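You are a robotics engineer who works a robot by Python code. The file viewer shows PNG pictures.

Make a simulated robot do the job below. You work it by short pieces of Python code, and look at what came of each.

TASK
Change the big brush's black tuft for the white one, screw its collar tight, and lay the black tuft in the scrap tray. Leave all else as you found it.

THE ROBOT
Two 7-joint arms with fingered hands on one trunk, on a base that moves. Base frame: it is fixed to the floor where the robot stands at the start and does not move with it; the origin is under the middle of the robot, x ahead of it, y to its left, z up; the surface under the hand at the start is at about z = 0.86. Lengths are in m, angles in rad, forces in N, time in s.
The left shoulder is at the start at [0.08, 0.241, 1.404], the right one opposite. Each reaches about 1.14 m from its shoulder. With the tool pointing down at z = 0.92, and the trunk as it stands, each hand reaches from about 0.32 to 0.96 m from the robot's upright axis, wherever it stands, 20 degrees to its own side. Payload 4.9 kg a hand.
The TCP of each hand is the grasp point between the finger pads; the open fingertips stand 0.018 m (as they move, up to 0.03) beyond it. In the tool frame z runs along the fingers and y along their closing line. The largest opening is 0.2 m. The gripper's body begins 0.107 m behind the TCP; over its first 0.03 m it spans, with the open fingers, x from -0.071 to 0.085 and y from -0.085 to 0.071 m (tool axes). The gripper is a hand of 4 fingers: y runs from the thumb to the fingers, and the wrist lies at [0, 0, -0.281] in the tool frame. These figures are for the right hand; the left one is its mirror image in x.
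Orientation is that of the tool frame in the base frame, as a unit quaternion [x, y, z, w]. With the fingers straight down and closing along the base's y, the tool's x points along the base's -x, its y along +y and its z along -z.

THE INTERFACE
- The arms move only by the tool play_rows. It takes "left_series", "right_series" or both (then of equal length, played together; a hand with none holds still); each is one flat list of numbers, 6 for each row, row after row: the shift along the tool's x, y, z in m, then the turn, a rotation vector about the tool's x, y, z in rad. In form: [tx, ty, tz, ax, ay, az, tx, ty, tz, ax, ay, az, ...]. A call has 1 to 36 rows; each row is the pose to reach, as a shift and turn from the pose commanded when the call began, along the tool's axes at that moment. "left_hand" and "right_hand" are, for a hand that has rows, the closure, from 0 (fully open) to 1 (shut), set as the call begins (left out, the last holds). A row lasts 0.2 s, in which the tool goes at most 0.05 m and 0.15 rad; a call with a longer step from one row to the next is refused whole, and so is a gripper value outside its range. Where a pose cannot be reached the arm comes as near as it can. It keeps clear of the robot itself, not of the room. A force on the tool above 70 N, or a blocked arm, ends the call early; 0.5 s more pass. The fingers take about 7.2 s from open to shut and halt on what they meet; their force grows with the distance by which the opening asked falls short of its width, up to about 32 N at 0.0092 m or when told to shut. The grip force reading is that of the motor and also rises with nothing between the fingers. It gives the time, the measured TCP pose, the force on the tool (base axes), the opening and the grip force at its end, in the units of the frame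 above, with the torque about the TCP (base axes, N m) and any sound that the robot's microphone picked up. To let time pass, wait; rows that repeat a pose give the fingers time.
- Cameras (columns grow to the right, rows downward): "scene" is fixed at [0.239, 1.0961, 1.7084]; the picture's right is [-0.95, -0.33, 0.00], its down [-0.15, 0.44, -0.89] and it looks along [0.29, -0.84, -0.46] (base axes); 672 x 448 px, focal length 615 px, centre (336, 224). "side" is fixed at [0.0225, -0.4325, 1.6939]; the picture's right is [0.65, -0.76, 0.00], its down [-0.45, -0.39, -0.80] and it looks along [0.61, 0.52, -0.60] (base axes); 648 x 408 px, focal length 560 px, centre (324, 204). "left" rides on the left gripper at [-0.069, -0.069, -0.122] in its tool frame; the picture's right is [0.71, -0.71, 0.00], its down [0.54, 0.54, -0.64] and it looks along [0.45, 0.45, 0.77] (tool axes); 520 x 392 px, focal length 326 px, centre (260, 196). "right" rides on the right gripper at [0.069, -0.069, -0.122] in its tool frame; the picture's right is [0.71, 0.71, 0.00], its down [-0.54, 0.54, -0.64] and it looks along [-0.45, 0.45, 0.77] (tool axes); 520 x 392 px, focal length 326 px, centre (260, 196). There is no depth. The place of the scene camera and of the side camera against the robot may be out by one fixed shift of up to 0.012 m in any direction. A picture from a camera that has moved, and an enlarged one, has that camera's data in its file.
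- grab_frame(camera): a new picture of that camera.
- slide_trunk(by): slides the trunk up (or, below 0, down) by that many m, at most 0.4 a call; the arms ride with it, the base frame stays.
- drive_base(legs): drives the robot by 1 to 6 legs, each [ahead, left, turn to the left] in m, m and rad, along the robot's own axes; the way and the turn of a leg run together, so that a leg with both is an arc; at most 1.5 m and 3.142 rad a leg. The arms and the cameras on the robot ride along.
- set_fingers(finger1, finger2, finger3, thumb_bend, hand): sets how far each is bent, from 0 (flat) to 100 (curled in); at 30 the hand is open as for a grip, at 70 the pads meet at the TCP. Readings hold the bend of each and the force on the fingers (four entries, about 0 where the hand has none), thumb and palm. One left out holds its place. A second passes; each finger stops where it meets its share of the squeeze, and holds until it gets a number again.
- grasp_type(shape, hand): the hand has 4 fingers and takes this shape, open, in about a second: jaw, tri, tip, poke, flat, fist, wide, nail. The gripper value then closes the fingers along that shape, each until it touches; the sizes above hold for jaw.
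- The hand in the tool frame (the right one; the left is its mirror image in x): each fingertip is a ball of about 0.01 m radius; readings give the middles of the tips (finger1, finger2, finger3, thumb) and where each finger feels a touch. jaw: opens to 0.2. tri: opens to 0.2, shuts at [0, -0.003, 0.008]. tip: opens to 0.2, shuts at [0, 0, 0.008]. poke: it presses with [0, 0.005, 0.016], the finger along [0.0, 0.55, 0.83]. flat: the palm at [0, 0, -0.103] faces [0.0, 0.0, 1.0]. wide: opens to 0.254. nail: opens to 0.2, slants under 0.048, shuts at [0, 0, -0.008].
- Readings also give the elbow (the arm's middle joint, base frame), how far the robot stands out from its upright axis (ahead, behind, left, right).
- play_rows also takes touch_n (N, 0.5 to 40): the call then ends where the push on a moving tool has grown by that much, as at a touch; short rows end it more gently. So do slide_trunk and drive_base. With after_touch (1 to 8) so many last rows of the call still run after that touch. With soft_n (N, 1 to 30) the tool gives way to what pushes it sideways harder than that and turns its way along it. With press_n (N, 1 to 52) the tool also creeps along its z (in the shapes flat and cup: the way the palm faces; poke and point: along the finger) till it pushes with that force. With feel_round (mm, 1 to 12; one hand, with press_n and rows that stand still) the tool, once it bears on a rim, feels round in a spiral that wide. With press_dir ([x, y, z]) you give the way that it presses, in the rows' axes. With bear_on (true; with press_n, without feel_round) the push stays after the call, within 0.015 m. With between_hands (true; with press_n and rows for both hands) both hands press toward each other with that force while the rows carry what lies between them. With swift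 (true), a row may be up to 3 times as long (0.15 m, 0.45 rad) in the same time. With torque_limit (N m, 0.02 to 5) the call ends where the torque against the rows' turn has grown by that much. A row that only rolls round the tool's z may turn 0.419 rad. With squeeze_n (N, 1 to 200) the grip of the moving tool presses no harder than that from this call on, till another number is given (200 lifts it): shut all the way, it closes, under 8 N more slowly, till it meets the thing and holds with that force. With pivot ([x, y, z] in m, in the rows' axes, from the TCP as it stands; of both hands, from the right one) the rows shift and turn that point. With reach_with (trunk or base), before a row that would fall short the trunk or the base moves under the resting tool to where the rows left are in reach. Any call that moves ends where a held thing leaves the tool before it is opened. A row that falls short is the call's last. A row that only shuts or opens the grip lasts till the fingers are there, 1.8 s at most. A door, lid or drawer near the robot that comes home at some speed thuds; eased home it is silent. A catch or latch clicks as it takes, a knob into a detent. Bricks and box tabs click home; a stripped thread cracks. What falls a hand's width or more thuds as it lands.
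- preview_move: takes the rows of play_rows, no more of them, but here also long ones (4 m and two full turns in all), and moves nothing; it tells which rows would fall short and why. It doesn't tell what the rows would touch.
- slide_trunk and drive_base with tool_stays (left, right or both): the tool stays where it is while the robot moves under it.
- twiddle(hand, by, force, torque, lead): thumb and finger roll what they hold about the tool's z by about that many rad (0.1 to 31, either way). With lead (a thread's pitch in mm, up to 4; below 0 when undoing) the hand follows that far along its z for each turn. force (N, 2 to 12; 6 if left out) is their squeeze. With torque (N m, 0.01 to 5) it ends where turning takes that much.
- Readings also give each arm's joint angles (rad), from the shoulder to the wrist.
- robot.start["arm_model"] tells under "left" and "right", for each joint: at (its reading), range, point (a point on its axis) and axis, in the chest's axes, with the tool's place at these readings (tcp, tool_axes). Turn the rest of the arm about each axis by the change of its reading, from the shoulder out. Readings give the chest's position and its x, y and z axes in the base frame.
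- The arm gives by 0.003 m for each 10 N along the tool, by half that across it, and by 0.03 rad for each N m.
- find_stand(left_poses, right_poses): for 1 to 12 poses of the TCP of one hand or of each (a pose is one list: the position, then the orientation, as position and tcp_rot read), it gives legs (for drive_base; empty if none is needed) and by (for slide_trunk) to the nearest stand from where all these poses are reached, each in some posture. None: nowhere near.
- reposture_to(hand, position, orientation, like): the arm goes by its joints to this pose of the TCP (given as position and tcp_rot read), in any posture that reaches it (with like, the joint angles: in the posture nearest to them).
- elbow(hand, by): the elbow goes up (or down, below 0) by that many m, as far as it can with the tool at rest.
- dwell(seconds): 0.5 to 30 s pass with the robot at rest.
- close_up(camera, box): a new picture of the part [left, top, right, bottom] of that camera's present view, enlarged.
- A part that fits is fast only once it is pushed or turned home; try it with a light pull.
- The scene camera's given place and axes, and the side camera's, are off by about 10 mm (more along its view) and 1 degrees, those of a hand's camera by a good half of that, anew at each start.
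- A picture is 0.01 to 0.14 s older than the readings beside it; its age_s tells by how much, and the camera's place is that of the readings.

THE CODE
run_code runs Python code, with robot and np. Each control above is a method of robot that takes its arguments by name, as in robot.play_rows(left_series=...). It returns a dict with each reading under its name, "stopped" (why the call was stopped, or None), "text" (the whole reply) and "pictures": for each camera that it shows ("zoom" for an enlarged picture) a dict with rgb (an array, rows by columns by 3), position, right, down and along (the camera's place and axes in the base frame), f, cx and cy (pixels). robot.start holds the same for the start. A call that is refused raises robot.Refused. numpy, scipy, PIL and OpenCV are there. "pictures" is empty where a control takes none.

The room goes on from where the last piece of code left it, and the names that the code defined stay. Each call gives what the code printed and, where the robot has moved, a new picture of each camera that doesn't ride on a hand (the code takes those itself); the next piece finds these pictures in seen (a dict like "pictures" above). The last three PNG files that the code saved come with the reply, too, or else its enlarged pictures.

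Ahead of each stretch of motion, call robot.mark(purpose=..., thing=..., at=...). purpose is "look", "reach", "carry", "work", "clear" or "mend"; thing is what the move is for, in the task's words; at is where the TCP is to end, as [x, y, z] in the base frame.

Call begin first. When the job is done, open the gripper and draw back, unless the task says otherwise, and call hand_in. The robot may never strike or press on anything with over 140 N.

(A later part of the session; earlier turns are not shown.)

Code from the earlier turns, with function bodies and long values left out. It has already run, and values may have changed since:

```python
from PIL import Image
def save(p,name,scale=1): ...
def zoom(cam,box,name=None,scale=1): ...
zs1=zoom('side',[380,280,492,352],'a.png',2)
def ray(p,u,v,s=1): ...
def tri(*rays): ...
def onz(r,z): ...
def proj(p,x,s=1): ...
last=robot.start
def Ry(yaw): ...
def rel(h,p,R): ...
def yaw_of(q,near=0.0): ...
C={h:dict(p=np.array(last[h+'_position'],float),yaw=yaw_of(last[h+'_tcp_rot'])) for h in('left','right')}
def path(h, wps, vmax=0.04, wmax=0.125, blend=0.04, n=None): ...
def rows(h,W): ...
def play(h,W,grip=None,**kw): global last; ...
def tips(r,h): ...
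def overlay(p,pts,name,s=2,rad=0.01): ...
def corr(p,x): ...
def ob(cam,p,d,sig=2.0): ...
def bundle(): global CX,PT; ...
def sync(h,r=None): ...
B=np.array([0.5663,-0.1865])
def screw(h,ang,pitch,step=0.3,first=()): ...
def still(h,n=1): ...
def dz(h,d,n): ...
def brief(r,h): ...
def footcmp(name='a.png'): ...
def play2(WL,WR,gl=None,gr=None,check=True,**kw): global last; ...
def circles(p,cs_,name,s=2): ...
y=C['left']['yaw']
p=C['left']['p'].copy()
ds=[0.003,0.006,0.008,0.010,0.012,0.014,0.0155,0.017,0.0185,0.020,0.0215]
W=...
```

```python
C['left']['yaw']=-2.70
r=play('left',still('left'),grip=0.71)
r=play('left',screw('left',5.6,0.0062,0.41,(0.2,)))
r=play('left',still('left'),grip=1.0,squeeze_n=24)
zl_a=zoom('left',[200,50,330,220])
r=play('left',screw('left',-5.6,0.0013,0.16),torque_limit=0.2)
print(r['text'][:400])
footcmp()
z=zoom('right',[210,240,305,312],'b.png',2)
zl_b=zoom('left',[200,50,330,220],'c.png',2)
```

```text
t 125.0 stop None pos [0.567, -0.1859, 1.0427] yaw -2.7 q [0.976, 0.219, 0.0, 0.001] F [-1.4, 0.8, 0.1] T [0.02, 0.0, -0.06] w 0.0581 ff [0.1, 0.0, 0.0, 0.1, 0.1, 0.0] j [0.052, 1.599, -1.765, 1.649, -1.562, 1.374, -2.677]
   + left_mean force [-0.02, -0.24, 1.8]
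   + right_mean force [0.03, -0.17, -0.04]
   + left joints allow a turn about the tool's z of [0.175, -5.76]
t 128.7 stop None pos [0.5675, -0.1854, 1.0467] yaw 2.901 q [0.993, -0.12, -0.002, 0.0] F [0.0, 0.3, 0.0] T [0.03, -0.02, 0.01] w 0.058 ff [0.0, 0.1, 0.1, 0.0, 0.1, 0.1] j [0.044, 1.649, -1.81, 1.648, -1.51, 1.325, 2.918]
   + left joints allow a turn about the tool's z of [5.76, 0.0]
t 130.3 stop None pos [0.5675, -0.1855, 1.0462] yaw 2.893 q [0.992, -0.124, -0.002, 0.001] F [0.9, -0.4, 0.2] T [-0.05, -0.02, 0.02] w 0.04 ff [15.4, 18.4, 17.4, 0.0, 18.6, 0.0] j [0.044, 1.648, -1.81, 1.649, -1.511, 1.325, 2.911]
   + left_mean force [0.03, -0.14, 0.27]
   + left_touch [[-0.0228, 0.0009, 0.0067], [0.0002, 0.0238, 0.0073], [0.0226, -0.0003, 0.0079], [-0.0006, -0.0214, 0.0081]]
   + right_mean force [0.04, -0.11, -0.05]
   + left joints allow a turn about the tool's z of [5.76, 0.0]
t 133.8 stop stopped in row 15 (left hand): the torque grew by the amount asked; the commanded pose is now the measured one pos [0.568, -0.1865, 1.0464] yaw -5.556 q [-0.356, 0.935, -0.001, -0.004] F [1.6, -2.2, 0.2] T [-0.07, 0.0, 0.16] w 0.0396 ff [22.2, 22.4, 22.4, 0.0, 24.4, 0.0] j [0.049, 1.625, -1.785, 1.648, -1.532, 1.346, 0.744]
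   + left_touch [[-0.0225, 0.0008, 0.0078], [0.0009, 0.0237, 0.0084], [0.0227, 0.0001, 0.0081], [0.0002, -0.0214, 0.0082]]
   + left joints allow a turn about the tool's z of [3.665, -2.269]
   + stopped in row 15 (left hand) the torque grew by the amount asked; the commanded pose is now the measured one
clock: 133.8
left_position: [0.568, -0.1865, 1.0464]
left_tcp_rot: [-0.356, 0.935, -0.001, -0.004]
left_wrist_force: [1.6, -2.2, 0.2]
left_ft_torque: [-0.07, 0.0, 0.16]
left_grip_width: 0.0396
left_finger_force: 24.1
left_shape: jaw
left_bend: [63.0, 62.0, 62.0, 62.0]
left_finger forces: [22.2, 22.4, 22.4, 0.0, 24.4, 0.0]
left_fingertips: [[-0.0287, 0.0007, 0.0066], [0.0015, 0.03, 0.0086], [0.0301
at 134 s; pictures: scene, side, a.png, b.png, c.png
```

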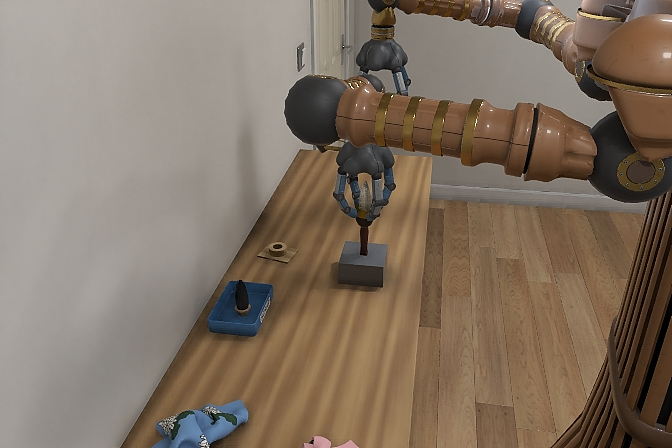

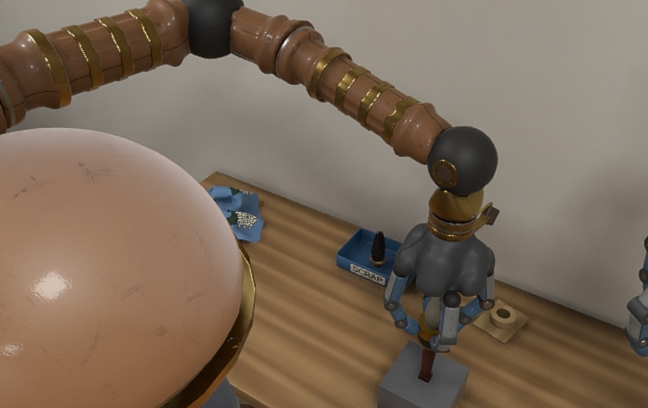

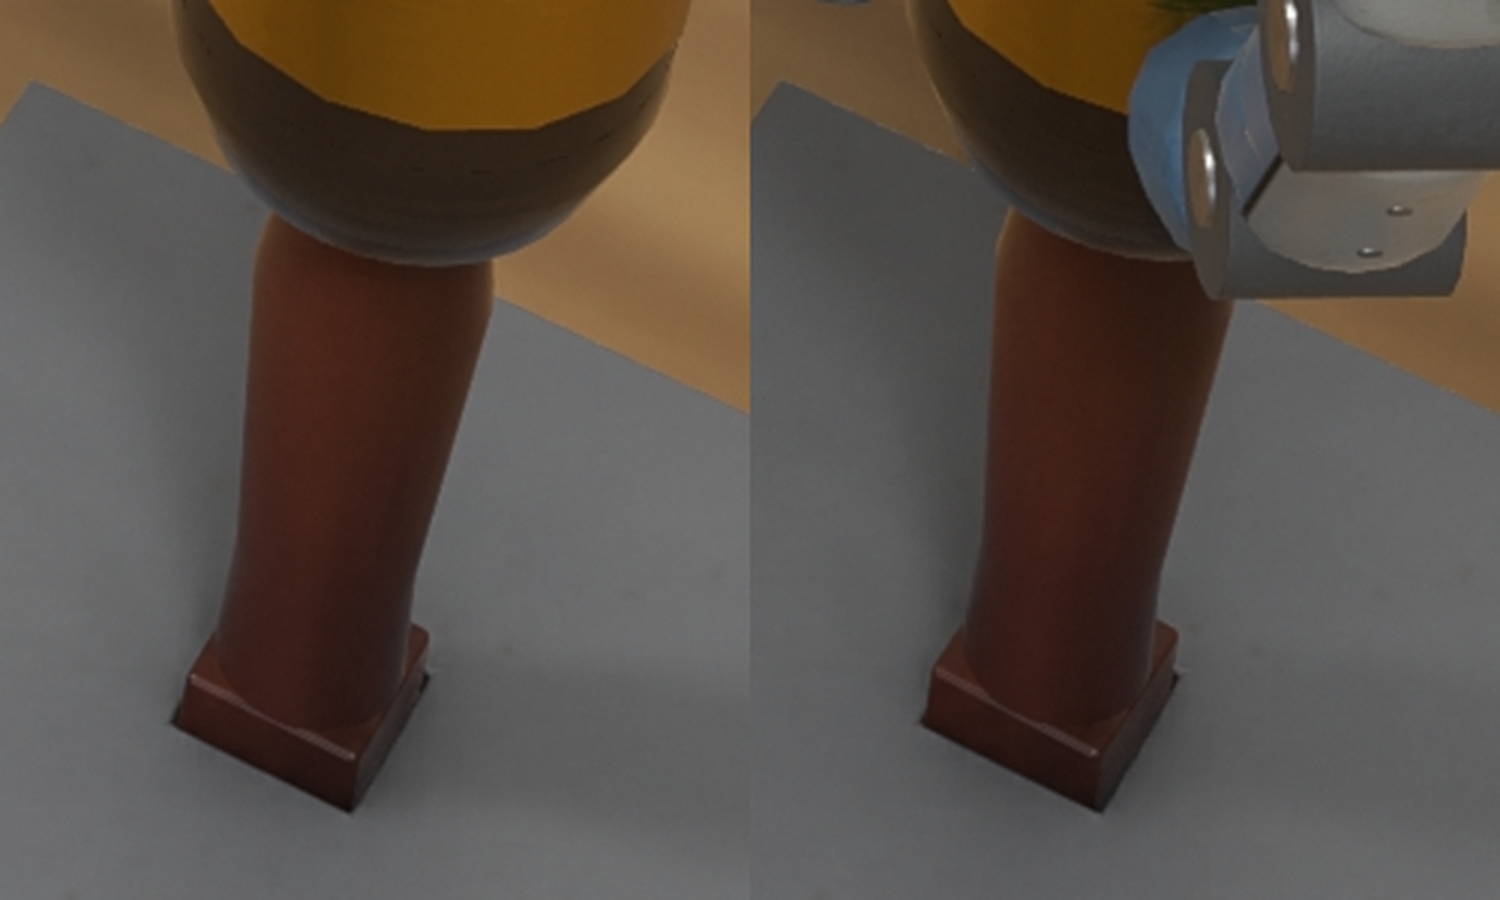

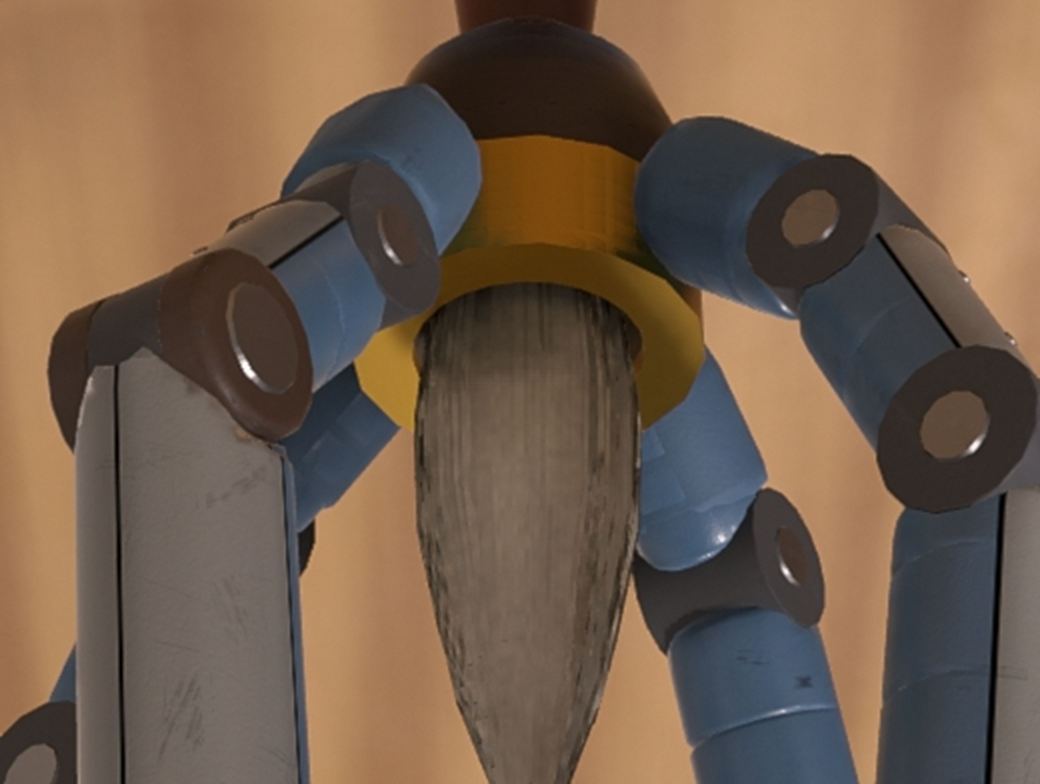

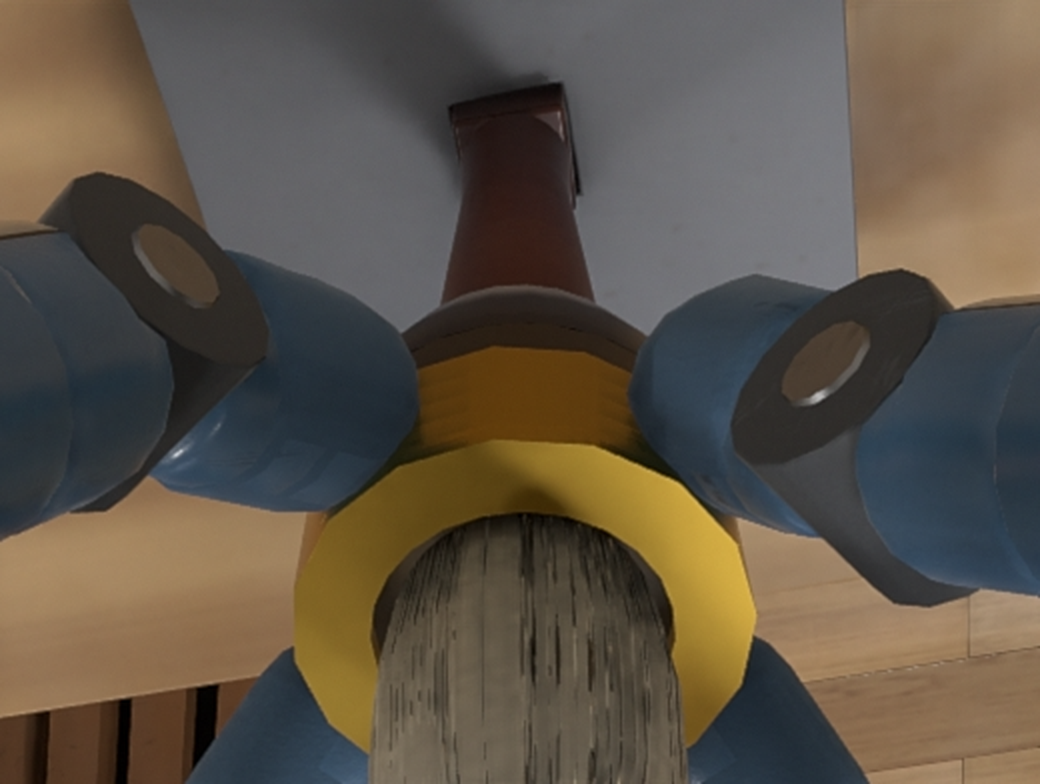

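```python
C['left']['yaw']=yaw_of(last['left_tcp_rot'],0.7)
W=screw('left',-0.4,0.0,0.02); W[:,0]+=0.0006; W[:,1]+=-0.0008
r=play('left',W,torque_limit=0.3)
footcmp()
z=zoom('side',[370,335,482,408],'b.png',2)
zl_c=zoom('left',[200,50,330,220],'c.png',2)
```

```text
t 135.4 stop stopped in row 5 (left hand): the torque grew by the amount asked; the commanded pose is now the measured one pos [0.5679, -0.1874, 1.0463] yaw 0.666 q [-0.327, 0.945, -0.001, -0.005] F [1.4, -1.2, -0.1] T [-0.04, -0.04, 0.44] w 0.0396 ff [20.4, 22.6, 23.6, 0.0, 24.6, 0.0] j [0.049, 1.623, -1.784, 1.642, -1.531, 1.346, 0.677]
   + left_touch [[-0.0222, 0.0013, 0.0063], [0.0024, 0.024, 0.0087], [0.023, -0.0004, 0.008], [0.0006, -0.0215, 0.0079]]
   + left joints allow a turn about the tool's z of [3.665, -2.269]
   + stopped in row 5 (left hand) the torque grew by the amount asked; the commanded pose is now the measured one
at 135 s; pictures: scene, side, a.png, b.png, c.png
```

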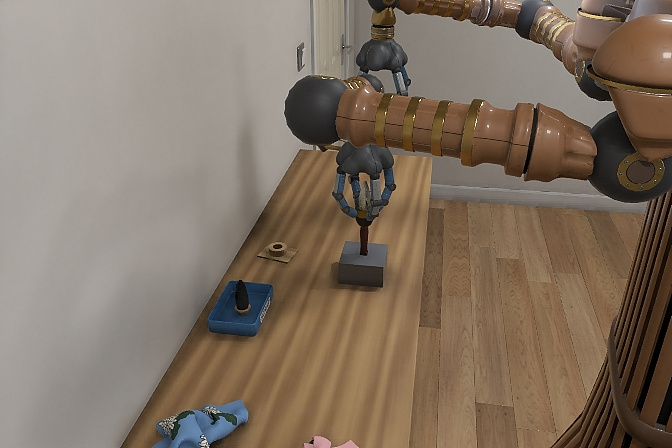

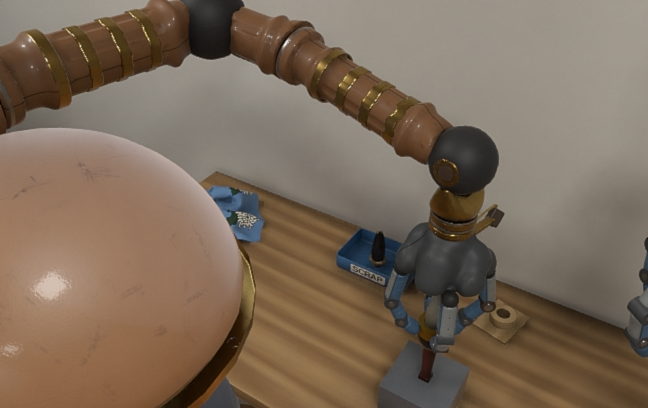

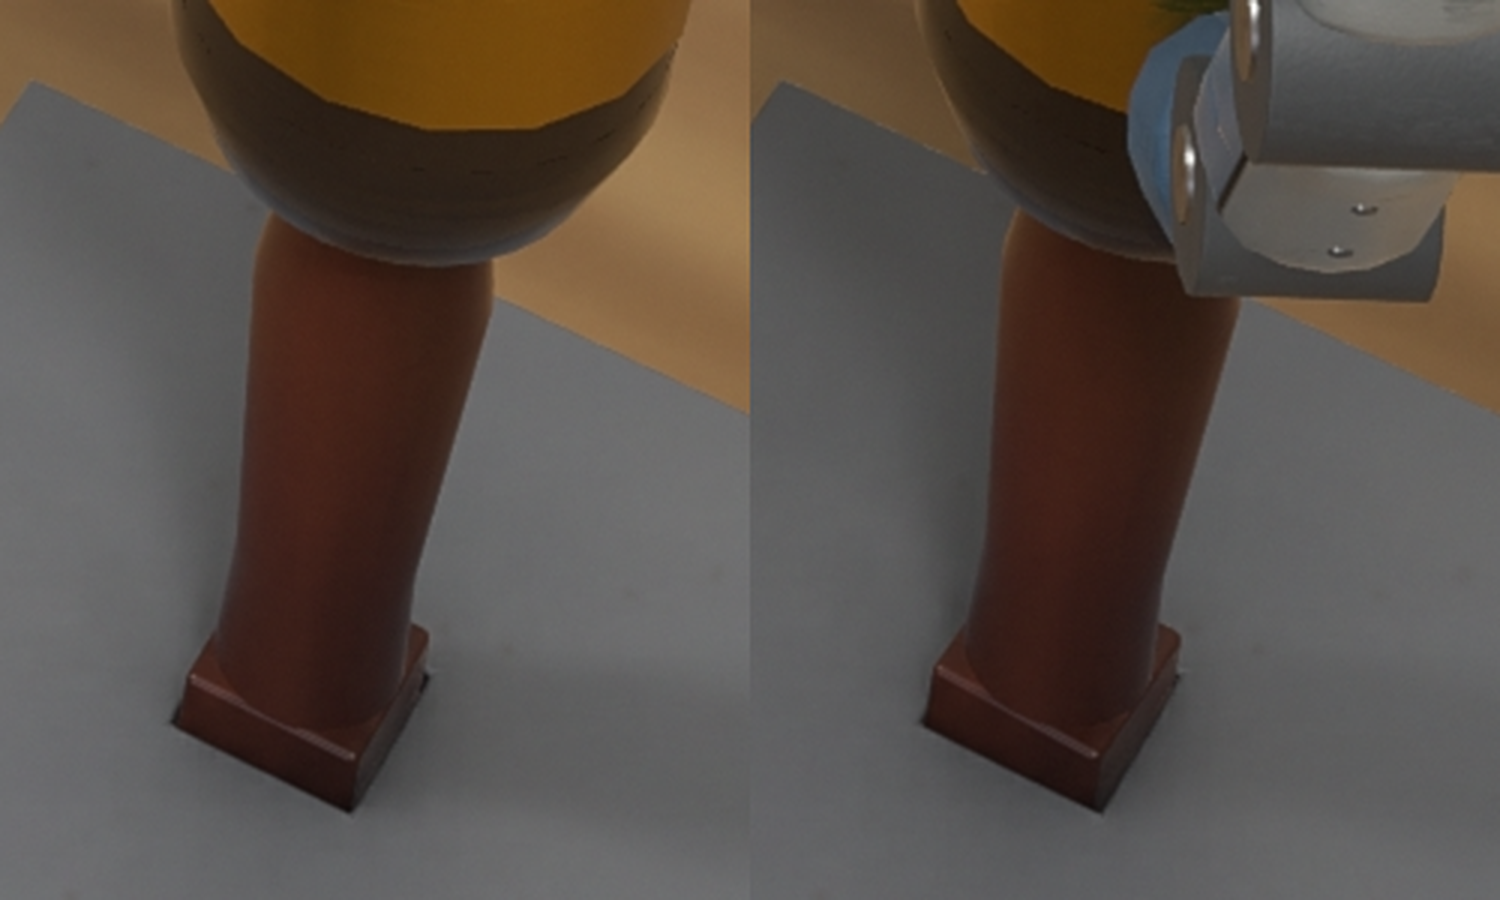

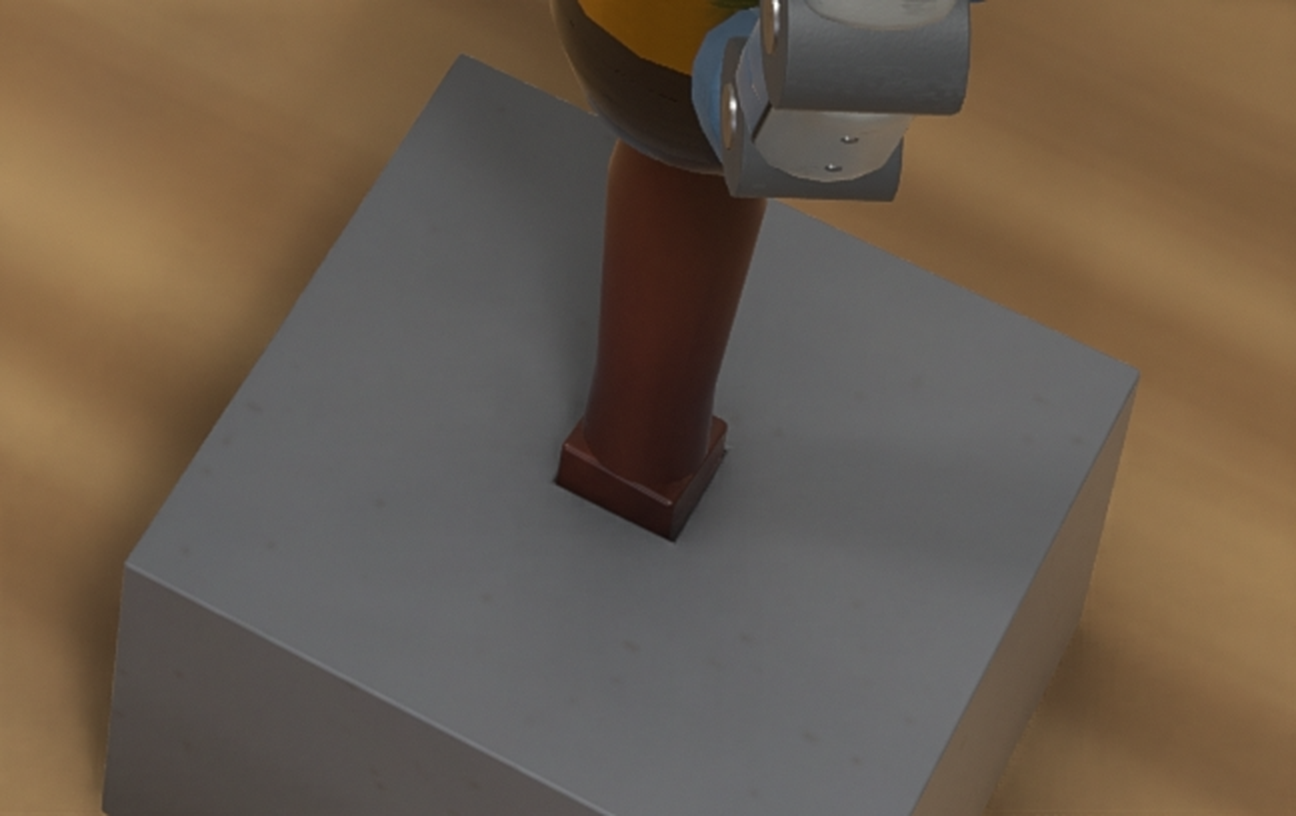

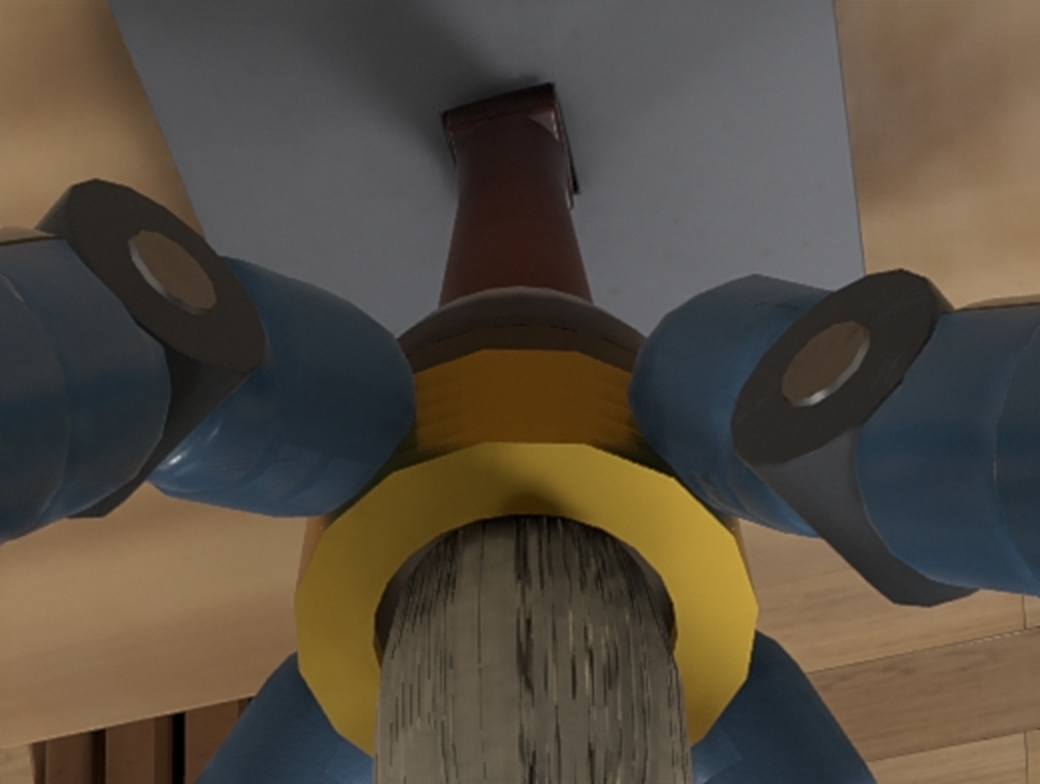

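```python
robot.mark(purpose='clear',thing="the brush's collar",at=[0.56,0.05,1.2])
r=play('left',still('left'),grip=0.68)
if r['left_grip_width']>0.054:
    p=C['left']['p'];y=C['left']['yaw']
    r=play('left',path('left',[(p[0],p[1],1.19,y),(0.56,0.05,1.2,y)],vmax=0.026,blend=0.04),grip=0.3)
z=zoom('side',[380,280,492,352])
Image.fromarray(np.hstack([np.asarray(zs1['rgb'])[:,180:450],np.asarray(z['rgb'])[:,180:450]]).astype(np.uint8)).resize((1296,979),Image.LANCZOS).save('a.png')
z=zoom('right',[190,235,330,350],'b.png',2)
z=zoom('side',[320,215,560,408],'c.png',2)
```

```text
t 136.7 stop None pos [0.5674, -0.1869, 1.0463] yaw 0.651 q [-0.32, 0.948, -0.001, -0.004] F [-0.9, 0.4, -0.6] T [-0.01, 0.04, -0.05] w 0.0644 ff [0.0, 0.0, 0.1, 0.1, 0.2, 0.0] j [0.049, 1.623, -1.784, 1.642, -1.529, 1.347, 0.663]
   + left_mean force [0.68, -0.5, 0.45]
   + right_mean force [-0.01, 0.03, -0.15]
   + left joints allow a turn about the tool's z of [3.665, -2.269]
t 140.4 stop None pos [0.5645, 0.0503, 1.199] yaw 0.651 q [-0.32, 0.948, -0.002, -0.004] F [-0.8, 0.3, 0.1] T [-0.04, 0.0, -0.01] w 0.1387 ff [0.0, 0.0, 0.0, 0.1, 0.0, 0.1] j [0.611, 1.806, -1.546, 2.04, -1.346, 1.478, 0.501]
   + left joints allow a turn about the tool's z of [3.491, -2.618]
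at 140 s; pictures: scene, side, a.png, b.png, c.png
```

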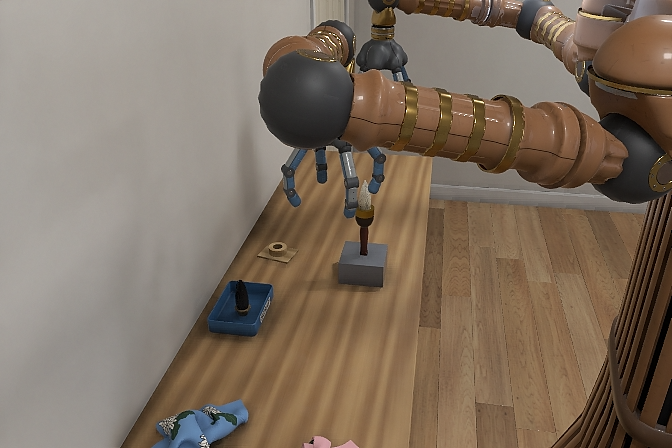

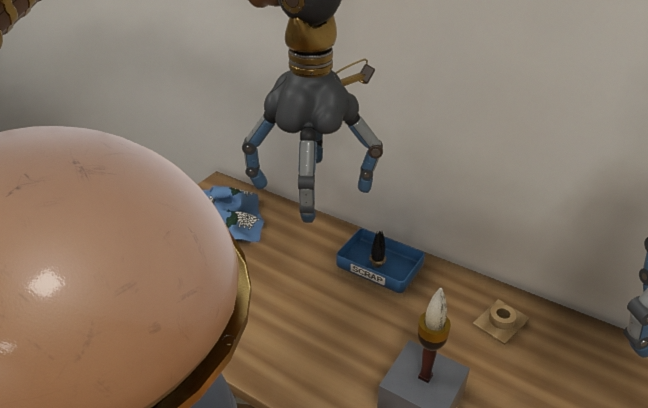

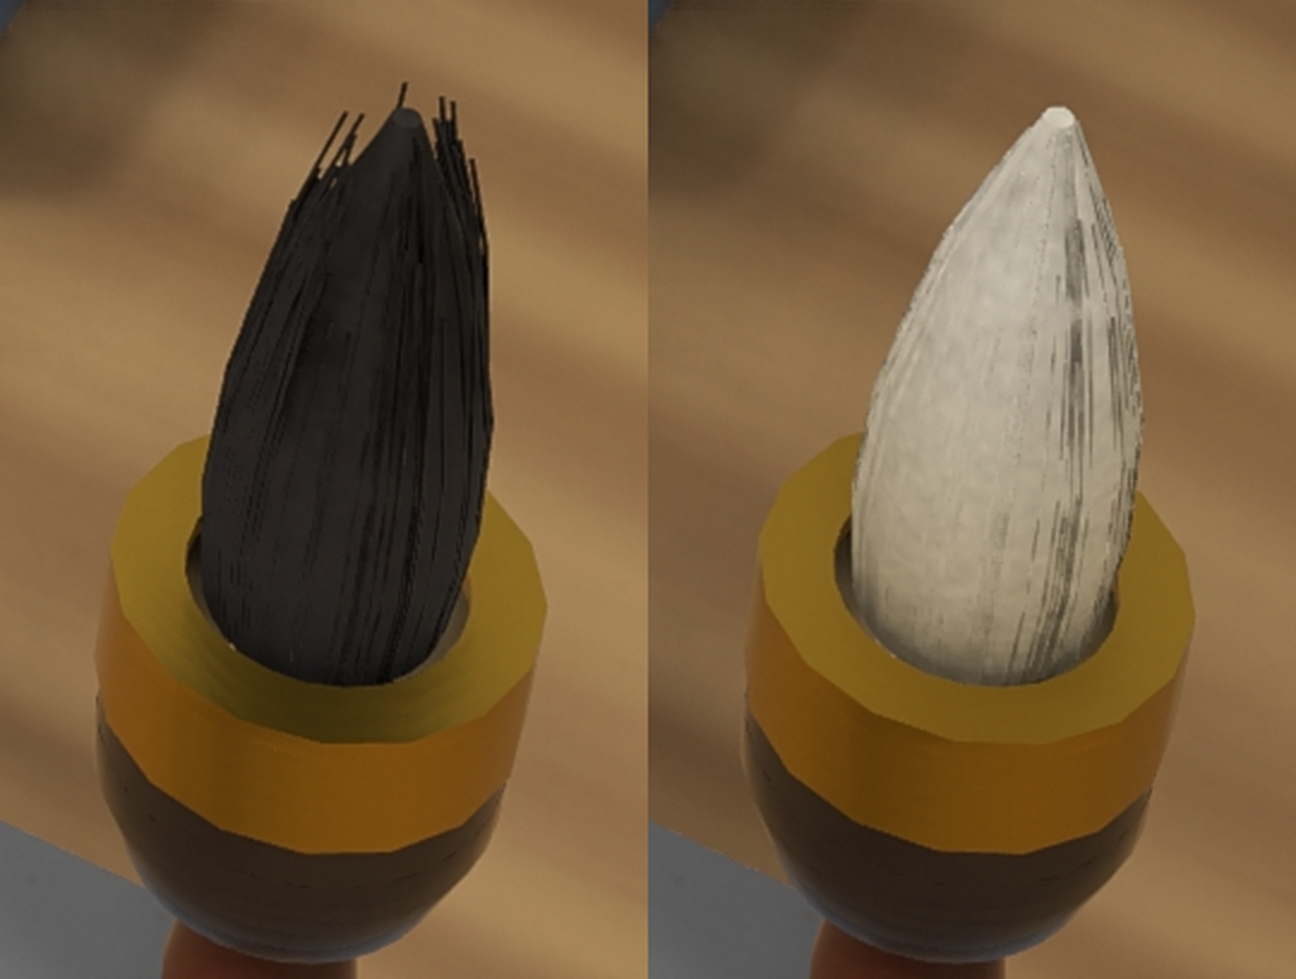

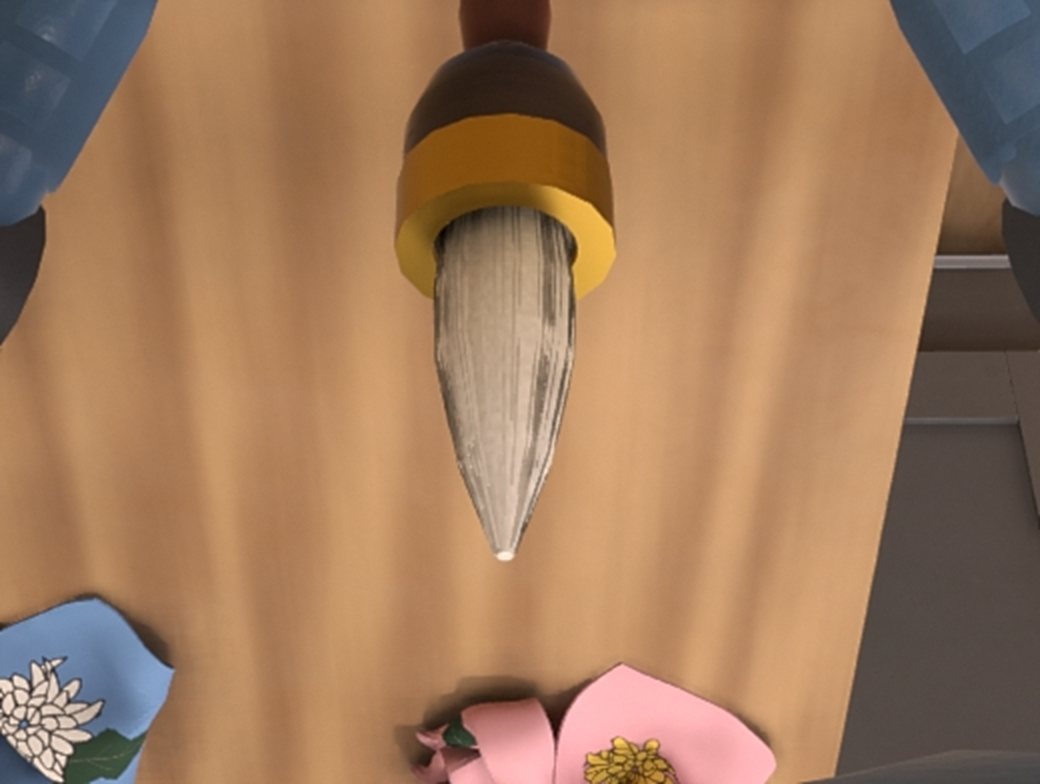

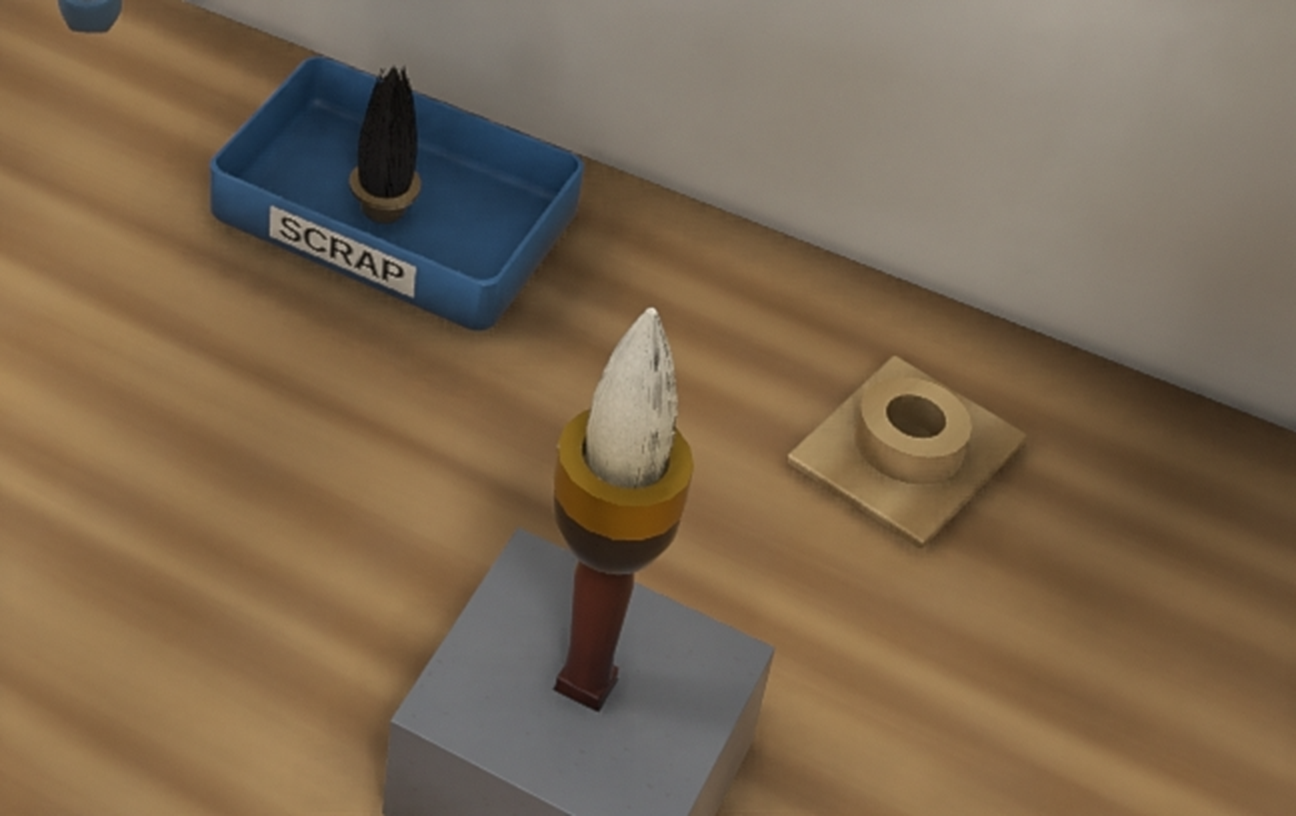

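Request:
hand_in()

```text
Handed in.
```

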